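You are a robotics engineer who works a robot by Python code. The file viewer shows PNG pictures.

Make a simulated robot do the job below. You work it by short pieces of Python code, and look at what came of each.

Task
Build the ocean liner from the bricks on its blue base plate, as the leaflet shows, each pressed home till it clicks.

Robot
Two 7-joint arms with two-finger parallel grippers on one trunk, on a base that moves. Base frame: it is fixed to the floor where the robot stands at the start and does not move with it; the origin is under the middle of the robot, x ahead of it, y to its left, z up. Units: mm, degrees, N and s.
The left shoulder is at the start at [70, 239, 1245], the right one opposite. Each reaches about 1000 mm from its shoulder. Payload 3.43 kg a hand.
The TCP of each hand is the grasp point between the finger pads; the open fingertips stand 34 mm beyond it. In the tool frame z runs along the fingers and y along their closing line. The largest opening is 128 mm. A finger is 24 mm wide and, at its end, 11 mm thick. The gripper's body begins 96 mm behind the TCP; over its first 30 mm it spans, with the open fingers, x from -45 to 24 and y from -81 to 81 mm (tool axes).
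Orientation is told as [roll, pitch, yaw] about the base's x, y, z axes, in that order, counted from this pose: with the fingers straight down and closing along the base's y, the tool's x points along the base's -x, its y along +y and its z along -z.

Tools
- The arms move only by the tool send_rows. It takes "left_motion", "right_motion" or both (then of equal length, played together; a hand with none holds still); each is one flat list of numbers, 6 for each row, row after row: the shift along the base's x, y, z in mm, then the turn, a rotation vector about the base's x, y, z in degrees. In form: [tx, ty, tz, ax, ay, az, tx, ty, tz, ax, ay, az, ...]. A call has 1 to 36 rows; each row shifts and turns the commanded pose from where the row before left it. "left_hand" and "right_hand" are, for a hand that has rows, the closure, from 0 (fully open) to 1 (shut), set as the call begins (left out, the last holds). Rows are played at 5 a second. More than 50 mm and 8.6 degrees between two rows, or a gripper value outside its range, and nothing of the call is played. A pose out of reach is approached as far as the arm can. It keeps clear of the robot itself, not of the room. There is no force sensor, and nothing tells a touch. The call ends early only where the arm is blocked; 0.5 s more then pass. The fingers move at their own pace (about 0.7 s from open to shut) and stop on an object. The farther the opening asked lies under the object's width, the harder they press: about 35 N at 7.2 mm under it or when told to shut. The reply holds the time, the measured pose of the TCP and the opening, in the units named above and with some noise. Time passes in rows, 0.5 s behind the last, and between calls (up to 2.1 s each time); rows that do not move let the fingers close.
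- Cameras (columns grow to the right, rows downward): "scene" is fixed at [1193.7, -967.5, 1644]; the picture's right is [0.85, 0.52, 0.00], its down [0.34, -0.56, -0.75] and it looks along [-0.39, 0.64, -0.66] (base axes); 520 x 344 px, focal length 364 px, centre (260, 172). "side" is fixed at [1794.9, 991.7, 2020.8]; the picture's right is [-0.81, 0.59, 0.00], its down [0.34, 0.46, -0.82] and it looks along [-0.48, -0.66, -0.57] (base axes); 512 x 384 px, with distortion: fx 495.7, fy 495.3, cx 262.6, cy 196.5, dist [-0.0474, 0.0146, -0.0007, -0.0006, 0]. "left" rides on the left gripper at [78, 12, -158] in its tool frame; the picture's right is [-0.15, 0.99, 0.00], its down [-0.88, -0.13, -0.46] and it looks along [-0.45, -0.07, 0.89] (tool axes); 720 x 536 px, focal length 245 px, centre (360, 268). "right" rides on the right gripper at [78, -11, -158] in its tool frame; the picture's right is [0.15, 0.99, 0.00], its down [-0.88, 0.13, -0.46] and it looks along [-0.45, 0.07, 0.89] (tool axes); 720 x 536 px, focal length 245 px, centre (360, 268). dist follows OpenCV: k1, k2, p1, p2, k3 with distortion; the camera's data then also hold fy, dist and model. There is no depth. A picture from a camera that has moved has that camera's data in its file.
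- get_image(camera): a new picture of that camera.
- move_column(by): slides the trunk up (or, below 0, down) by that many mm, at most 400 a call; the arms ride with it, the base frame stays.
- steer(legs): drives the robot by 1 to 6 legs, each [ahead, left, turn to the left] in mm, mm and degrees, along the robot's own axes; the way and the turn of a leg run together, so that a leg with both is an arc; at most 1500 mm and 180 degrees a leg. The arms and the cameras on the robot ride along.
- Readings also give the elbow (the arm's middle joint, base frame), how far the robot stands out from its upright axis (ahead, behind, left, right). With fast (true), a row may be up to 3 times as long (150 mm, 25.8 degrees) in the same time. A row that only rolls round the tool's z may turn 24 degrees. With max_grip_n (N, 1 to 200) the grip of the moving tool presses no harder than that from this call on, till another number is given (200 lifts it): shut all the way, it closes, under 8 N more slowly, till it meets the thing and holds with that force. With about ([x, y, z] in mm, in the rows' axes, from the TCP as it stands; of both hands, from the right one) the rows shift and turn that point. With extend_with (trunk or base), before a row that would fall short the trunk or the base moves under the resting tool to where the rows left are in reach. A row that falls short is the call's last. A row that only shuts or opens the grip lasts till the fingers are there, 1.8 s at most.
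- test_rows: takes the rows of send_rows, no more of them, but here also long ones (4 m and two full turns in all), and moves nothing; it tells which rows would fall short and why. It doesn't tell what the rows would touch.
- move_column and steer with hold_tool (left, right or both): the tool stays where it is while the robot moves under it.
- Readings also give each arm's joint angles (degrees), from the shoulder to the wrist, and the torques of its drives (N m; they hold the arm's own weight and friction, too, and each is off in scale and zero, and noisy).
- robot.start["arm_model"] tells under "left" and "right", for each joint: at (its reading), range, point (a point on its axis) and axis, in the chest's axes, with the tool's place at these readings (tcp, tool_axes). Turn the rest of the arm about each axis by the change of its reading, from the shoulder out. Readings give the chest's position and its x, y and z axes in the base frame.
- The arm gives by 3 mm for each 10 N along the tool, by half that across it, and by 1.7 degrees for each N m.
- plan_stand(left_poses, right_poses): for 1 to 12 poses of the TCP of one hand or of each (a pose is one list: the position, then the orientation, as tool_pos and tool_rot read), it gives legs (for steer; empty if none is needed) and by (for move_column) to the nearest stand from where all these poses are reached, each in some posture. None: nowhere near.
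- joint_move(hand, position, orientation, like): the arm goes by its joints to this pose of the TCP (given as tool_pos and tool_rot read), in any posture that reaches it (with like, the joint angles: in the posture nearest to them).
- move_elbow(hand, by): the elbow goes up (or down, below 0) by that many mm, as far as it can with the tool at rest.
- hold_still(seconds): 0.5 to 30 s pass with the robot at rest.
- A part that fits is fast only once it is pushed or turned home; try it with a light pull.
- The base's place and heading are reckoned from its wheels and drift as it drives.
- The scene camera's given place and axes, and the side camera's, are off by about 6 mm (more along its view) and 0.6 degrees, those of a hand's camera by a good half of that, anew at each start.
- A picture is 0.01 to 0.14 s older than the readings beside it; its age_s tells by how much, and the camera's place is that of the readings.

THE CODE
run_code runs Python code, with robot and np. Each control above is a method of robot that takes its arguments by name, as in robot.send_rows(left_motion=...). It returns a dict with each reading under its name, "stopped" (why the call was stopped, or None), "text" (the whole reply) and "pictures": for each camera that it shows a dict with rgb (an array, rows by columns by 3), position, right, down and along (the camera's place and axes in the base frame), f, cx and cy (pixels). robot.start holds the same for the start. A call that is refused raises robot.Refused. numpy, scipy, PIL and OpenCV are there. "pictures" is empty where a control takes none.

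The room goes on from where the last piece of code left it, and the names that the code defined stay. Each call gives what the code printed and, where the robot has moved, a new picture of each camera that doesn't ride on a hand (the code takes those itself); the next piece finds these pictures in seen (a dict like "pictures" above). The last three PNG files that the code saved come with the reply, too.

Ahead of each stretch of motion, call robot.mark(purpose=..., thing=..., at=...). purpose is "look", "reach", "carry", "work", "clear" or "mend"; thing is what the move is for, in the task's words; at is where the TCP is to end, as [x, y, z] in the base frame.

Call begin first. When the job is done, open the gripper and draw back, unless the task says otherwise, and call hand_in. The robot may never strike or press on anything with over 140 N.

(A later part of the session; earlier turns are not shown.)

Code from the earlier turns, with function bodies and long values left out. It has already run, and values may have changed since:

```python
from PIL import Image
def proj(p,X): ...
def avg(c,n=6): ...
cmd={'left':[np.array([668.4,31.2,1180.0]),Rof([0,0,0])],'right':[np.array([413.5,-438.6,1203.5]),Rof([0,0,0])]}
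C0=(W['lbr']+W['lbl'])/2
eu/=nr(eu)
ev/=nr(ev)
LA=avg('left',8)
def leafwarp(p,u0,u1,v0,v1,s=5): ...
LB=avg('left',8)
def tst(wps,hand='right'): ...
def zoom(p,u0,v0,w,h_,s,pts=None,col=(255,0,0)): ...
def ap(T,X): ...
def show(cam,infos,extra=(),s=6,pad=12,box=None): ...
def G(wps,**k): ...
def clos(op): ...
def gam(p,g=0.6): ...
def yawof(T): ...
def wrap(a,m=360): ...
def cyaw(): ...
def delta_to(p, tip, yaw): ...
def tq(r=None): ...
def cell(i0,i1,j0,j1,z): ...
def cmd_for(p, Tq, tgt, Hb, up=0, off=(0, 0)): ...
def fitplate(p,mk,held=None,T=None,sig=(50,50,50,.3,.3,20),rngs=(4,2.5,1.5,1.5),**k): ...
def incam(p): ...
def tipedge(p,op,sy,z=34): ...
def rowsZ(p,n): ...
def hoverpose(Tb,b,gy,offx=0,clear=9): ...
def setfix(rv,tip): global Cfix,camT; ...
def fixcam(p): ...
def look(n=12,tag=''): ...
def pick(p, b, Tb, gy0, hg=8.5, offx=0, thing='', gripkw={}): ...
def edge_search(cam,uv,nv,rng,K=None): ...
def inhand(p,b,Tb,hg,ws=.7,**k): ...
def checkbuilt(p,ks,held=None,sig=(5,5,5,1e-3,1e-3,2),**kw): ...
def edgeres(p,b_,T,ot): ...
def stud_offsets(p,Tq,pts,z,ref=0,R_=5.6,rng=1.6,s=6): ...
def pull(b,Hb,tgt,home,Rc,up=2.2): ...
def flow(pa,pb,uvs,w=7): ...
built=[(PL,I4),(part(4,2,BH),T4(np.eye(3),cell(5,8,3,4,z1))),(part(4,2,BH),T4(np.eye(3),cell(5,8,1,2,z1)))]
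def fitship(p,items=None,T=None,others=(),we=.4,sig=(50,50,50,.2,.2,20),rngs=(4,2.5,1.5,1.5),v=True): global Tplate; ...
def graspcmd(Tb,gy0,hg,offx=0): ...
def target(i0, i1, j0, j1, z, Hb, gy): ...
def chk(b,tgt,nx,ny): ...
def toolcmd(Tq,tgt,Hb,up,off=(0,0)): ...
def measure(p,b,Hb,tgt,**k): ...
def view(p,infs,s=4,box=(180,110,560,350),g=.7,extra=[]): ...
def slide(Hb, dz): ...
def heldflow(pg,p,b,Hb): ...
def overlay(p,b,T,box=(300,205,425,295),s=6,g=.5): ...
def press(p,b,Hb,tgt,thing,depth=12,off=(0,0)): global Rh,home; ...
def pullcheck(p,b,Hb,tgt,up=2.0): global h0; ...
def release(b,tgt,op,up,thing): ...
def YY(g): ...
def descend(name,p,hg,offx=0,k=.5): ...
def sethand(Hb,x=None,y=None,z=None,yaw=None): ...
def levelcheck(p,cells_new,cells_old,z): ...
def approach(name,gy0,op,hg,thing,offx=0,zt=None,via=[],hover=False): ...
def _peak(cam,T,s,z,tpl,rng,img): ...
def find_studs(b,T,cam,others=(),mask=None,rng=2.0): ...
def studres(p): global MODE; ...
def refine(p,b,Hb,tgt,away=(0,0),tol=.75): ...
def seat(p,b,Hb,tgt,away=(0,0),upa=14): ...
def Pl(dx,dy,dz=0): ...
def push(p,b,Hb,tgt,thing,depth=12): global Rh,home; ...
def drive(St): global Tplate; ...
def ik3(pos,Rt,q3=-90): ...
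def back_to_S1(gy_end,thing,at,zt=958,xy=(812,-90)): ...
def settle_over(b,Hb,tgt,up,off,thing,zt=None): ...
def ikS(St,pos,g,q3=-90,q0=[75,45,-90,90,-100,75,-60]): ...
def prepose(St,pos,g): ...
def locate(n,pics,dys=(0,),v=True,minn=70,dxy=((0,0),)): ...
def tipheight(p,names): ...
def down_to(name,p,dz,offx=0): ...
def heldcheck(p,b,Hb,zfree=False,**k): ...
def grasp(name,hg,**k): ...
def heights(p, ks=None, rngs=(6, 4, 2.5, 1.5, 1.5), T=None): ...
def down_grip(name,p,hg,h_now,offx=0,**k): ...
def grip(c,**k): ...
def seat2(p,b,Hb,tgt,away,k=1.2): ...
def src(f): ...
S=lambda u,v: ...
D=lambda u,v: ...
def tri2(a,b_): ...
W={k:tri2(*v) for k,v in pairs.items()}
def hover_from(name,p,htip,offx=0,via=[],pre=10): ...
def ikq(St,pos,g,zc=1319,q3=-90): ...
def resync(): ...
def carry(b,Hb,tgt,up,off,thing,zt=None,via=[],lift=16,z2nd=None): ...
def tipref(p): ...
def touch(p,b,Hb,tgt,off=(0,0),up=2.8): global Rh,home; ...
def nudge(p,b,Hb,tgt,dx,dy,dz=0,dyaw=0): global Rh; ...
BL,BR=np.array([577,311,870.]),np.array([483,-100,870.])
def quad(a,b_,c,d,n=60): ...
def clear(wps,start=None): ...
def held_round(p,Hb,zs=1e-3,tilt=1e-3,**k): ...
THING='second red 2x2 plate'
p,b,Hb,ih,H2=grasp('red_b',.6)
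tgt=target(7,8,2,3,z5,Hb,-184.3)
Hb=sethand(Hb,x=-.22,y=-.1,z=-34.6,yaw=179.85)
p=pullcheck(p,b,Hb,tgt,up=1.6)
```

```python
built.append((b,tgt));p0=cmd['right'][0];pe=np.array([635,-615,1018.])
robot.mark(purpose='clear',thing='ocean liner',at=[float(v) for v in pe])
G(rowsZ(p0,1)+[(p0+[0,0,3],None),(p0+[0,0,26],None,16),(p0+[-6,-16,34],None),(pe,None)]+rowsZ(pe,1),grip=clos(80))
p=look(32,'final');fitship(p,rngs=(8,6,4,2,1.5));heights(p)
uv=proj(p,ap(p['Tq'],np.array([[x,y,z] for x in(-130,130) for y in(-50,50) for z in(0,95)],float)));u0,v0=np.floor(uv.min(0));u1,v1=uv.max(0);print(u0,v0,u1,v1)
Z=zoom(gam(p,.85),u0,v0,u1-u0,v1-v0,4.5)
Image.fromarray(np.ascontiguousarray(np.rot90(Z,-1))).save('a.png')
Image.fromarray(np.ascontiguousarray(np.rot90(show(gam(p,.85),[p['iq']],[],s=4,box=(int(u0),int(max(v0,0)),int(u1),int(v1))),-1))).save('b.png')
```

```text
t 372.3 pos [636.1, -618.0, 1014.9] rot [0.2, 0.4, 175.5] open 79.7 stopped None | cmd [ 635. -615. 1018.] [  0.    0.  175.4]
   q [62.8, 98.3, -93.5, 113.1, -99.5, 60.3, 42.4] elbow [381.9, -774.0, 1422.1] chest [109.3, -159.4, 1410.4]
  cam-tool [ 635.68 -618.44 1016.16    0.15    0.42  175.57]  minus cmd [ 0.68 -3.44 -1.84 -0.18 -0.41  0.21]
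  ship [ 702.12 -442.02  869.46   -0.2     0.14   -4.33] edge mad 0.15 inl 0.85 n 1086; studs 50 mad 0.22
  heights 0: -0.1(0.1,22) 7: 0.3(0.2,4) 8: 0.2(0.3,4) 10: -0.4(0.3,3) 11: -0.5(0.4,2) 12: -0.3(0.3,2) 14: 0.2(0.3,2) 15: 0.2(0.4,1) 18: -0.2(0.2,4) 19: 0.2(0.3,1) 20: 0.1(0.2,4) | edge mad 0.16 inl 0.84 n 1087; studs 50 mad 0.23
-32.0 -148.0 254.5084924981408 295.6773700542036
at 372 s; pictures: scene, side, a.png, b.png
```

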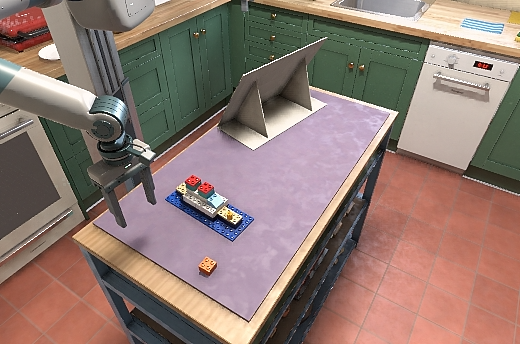

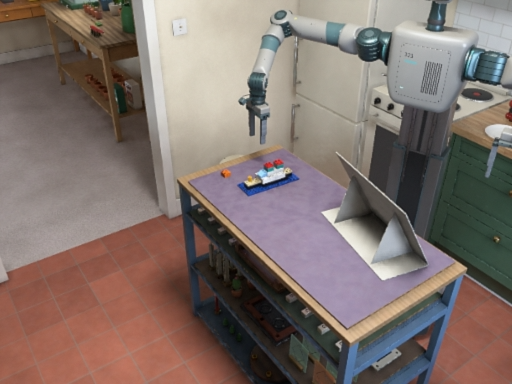

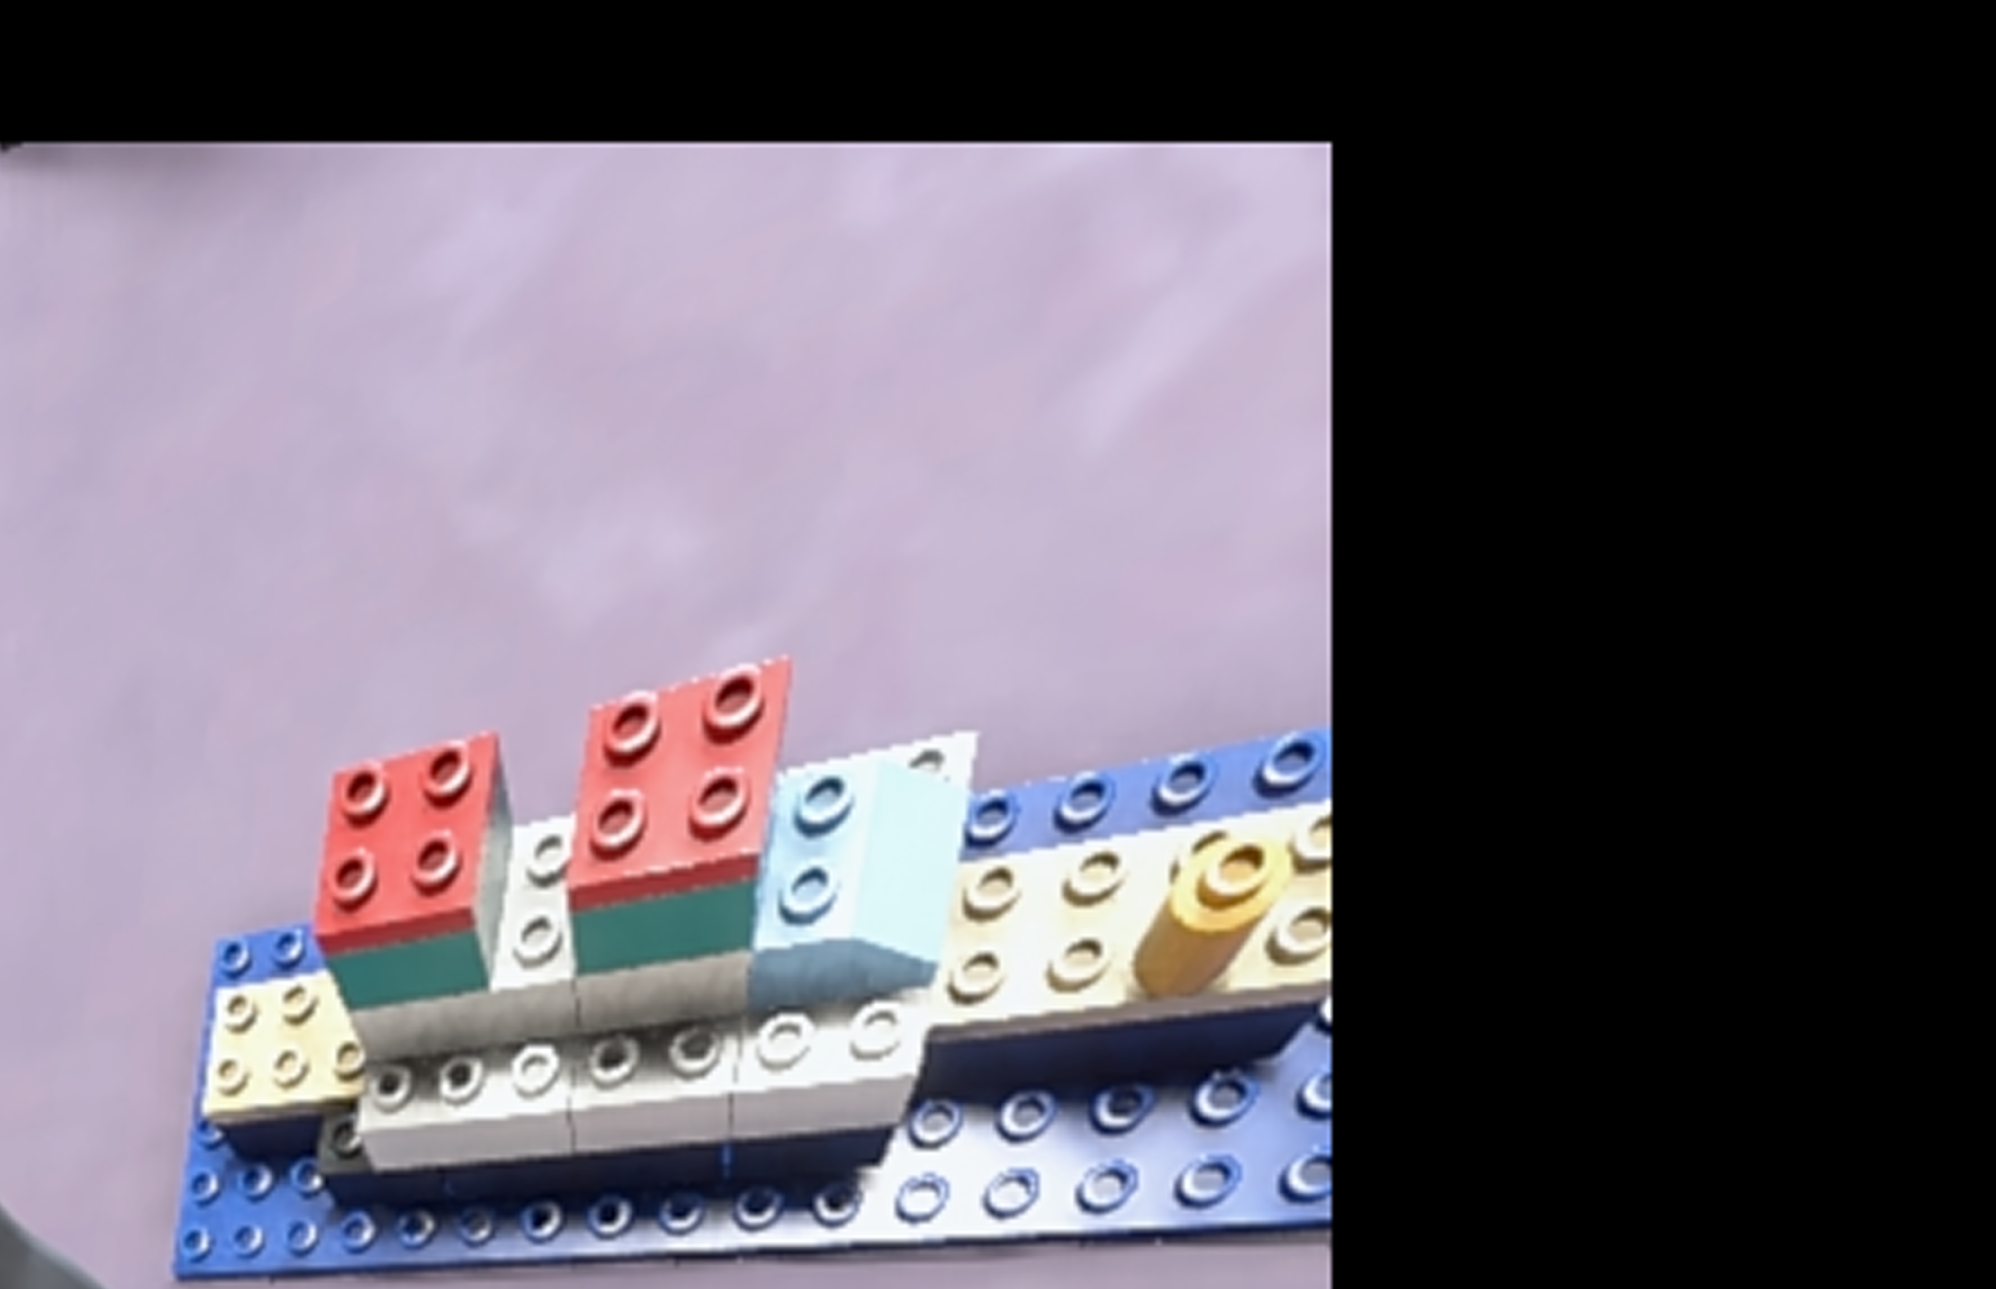

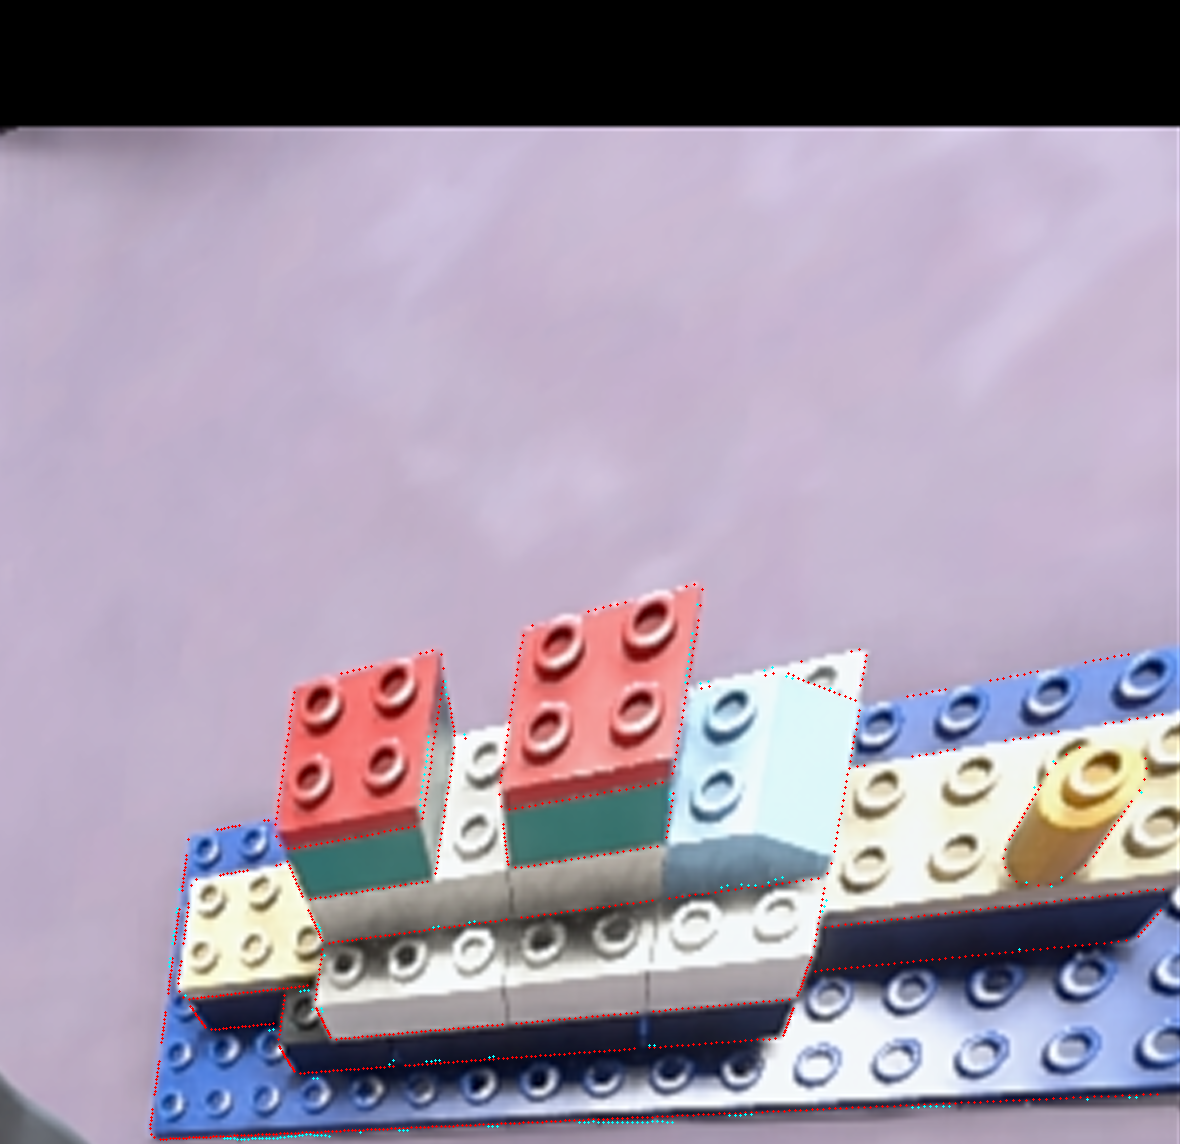

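```python
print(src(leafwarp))
cands=[(k,v.shape) for k,v in globals().items() if isinstance(v,np.ndarray) and v.ndim==3 and v.shape[0]>300]
print(cands)
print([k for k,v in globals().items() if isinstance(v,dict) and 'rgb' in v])
s0=robot.start['pictures'];s1=avg('scene',6);d1=avg('side',6)
A=np.hstack([s0['scene']['rgb'][20:330,60:410],s1['rgb'][20:330,60:410]])
Image.fromarray(A.astype(np.uint8)).resize((1750,775),Image.BICUBIC).save('a.png')
```

```text
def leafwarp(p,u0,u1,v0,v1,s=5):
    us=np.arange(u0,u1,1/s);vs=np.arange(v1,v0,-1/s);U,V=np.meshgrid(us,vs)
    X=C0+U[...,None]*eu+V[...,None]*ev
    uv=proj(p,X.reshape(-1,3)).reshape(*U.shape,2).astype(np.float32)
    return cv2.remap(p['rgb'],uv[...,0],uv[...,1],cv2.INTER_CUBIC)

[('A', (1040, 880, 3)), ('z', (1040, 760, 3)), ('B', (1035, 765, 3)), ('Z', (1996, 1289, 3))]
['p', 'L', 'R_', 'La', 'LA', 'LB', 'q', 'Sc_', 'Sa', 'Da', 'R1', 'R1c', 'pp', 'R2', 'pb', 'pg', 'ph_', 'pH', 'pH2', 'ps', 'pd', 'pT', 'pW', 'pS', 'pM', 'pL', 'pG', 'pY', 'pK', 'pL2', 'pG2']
at 372 s; pictures: a.png
```

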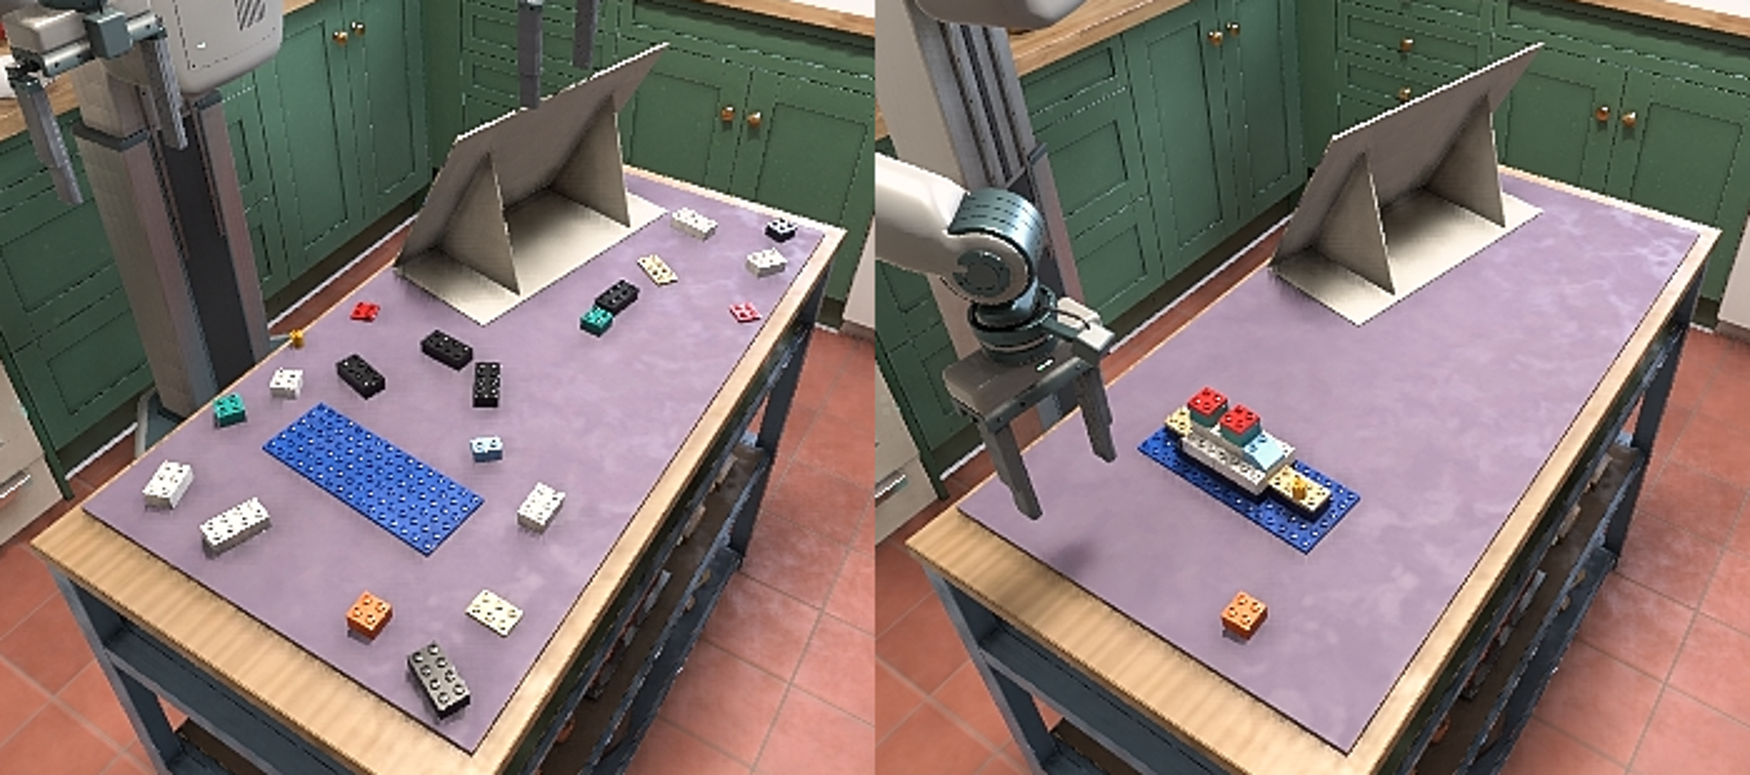

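```python
print(C0,eu,ev)
cs=np.array([BR,BL,W['topL'],W['topR']]);us=(cs-C0)@eu;vs=(cs-C0)@ev;print(us,vs)
Image.fromarray(leafwarp(LA,us.min()-5,us.max()+5,vs.min()-5,vs.max()+5,3.6)).save('a.png')
Image.fromarray(leafwarp(LB,us.min()-5,us.max()+5,vs.min()-5,vs.max()+5,3.6)).save('b.png')
```

```text
[530.21 105.18 874.67] [-0.22 -0.97  0.  ] [ 0.49 -0.11  0.87]
[ 210.54 -211.08 -213.17  205.73] [ -4.23  -4.13 302.01 300.81]
at 372 s; pictures: a.png, b.png
```

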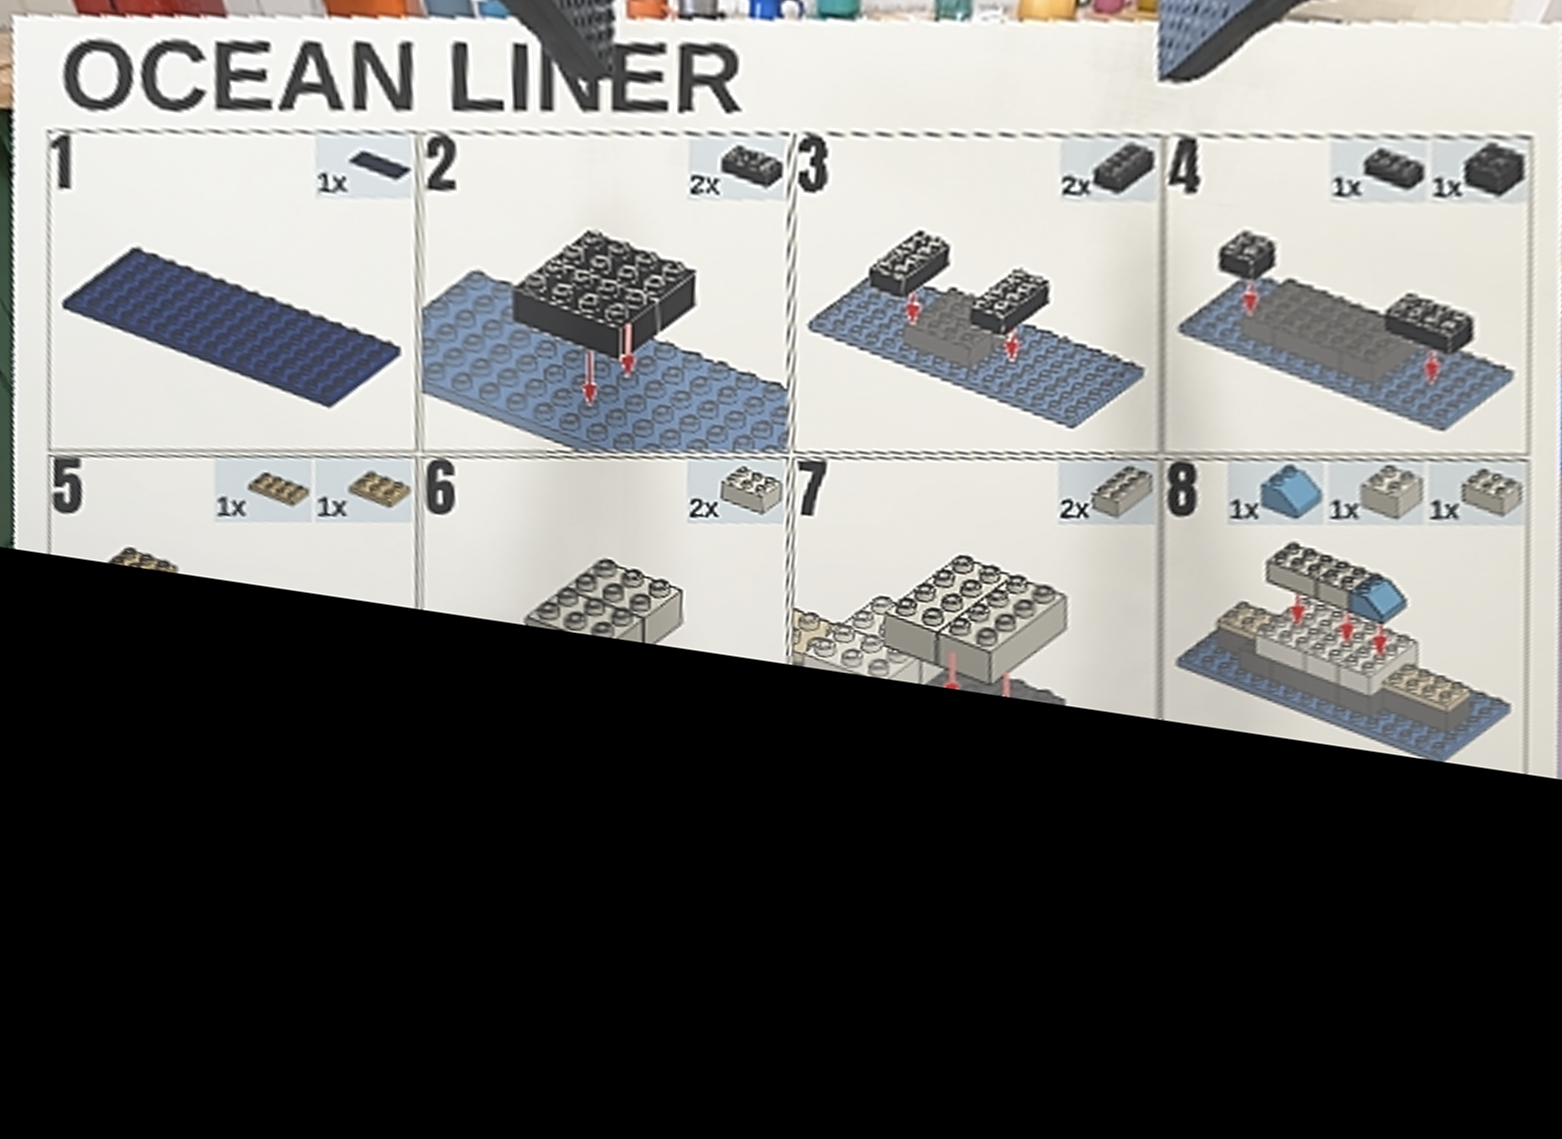

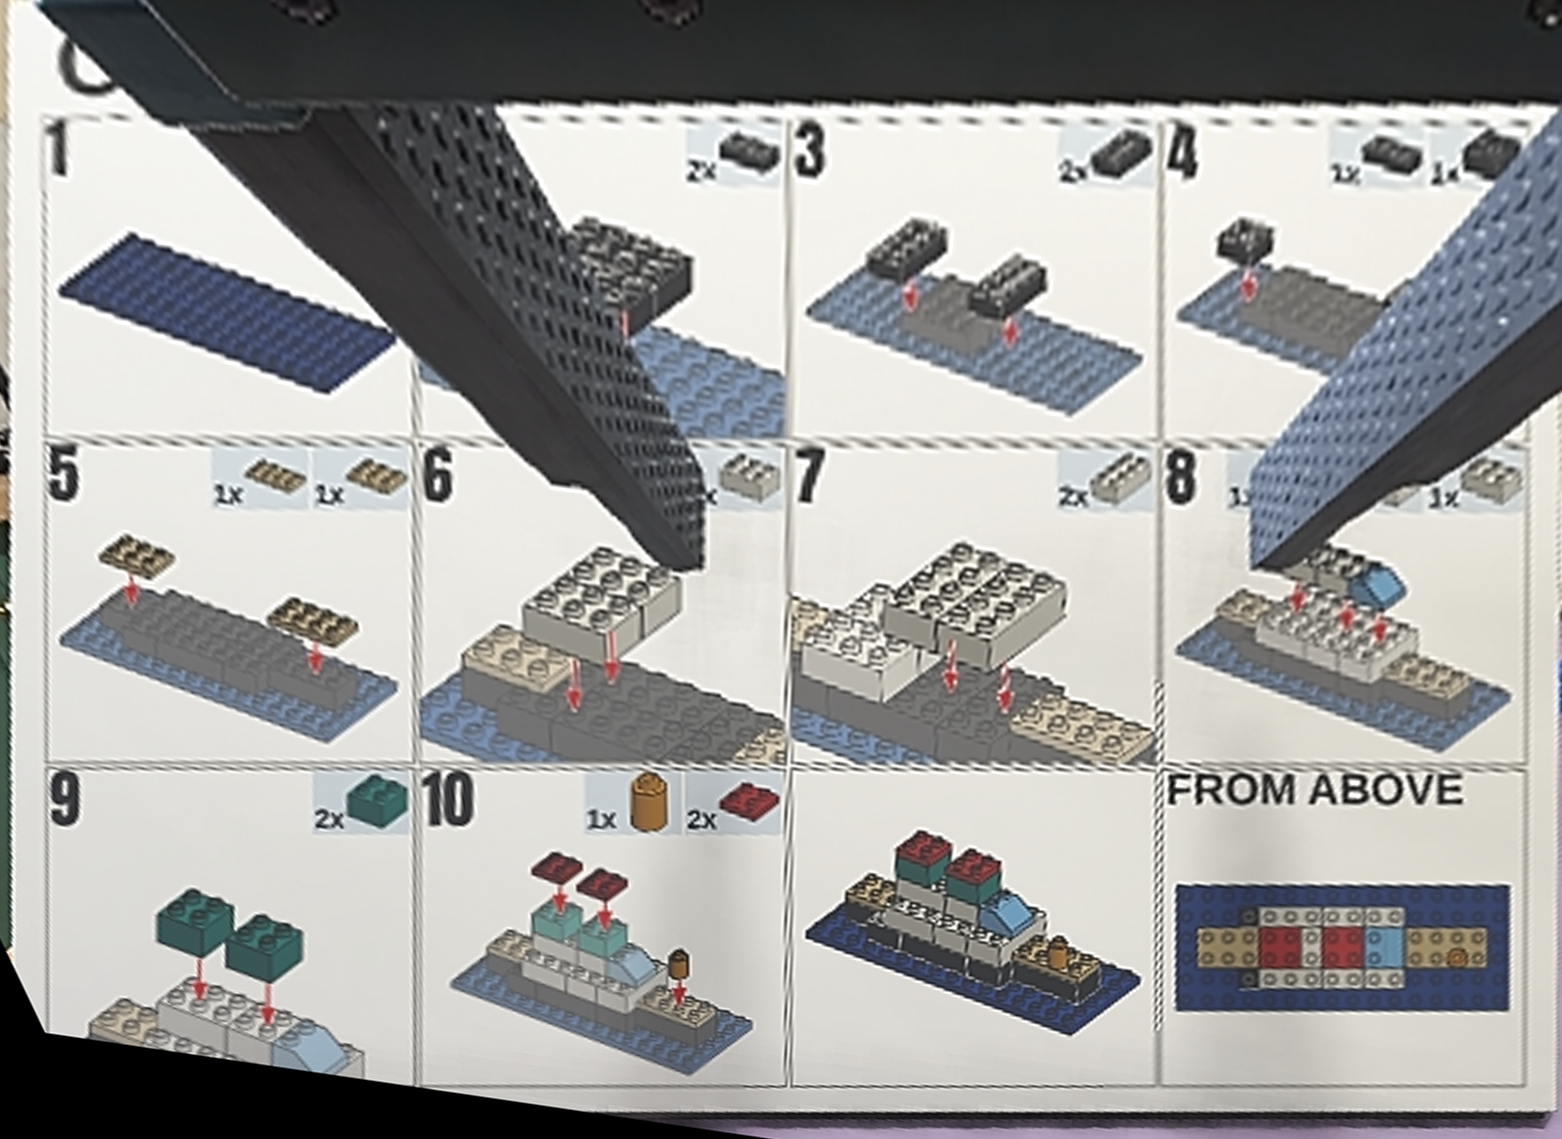

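Request:
hand_in()

```text
Handed in.
```

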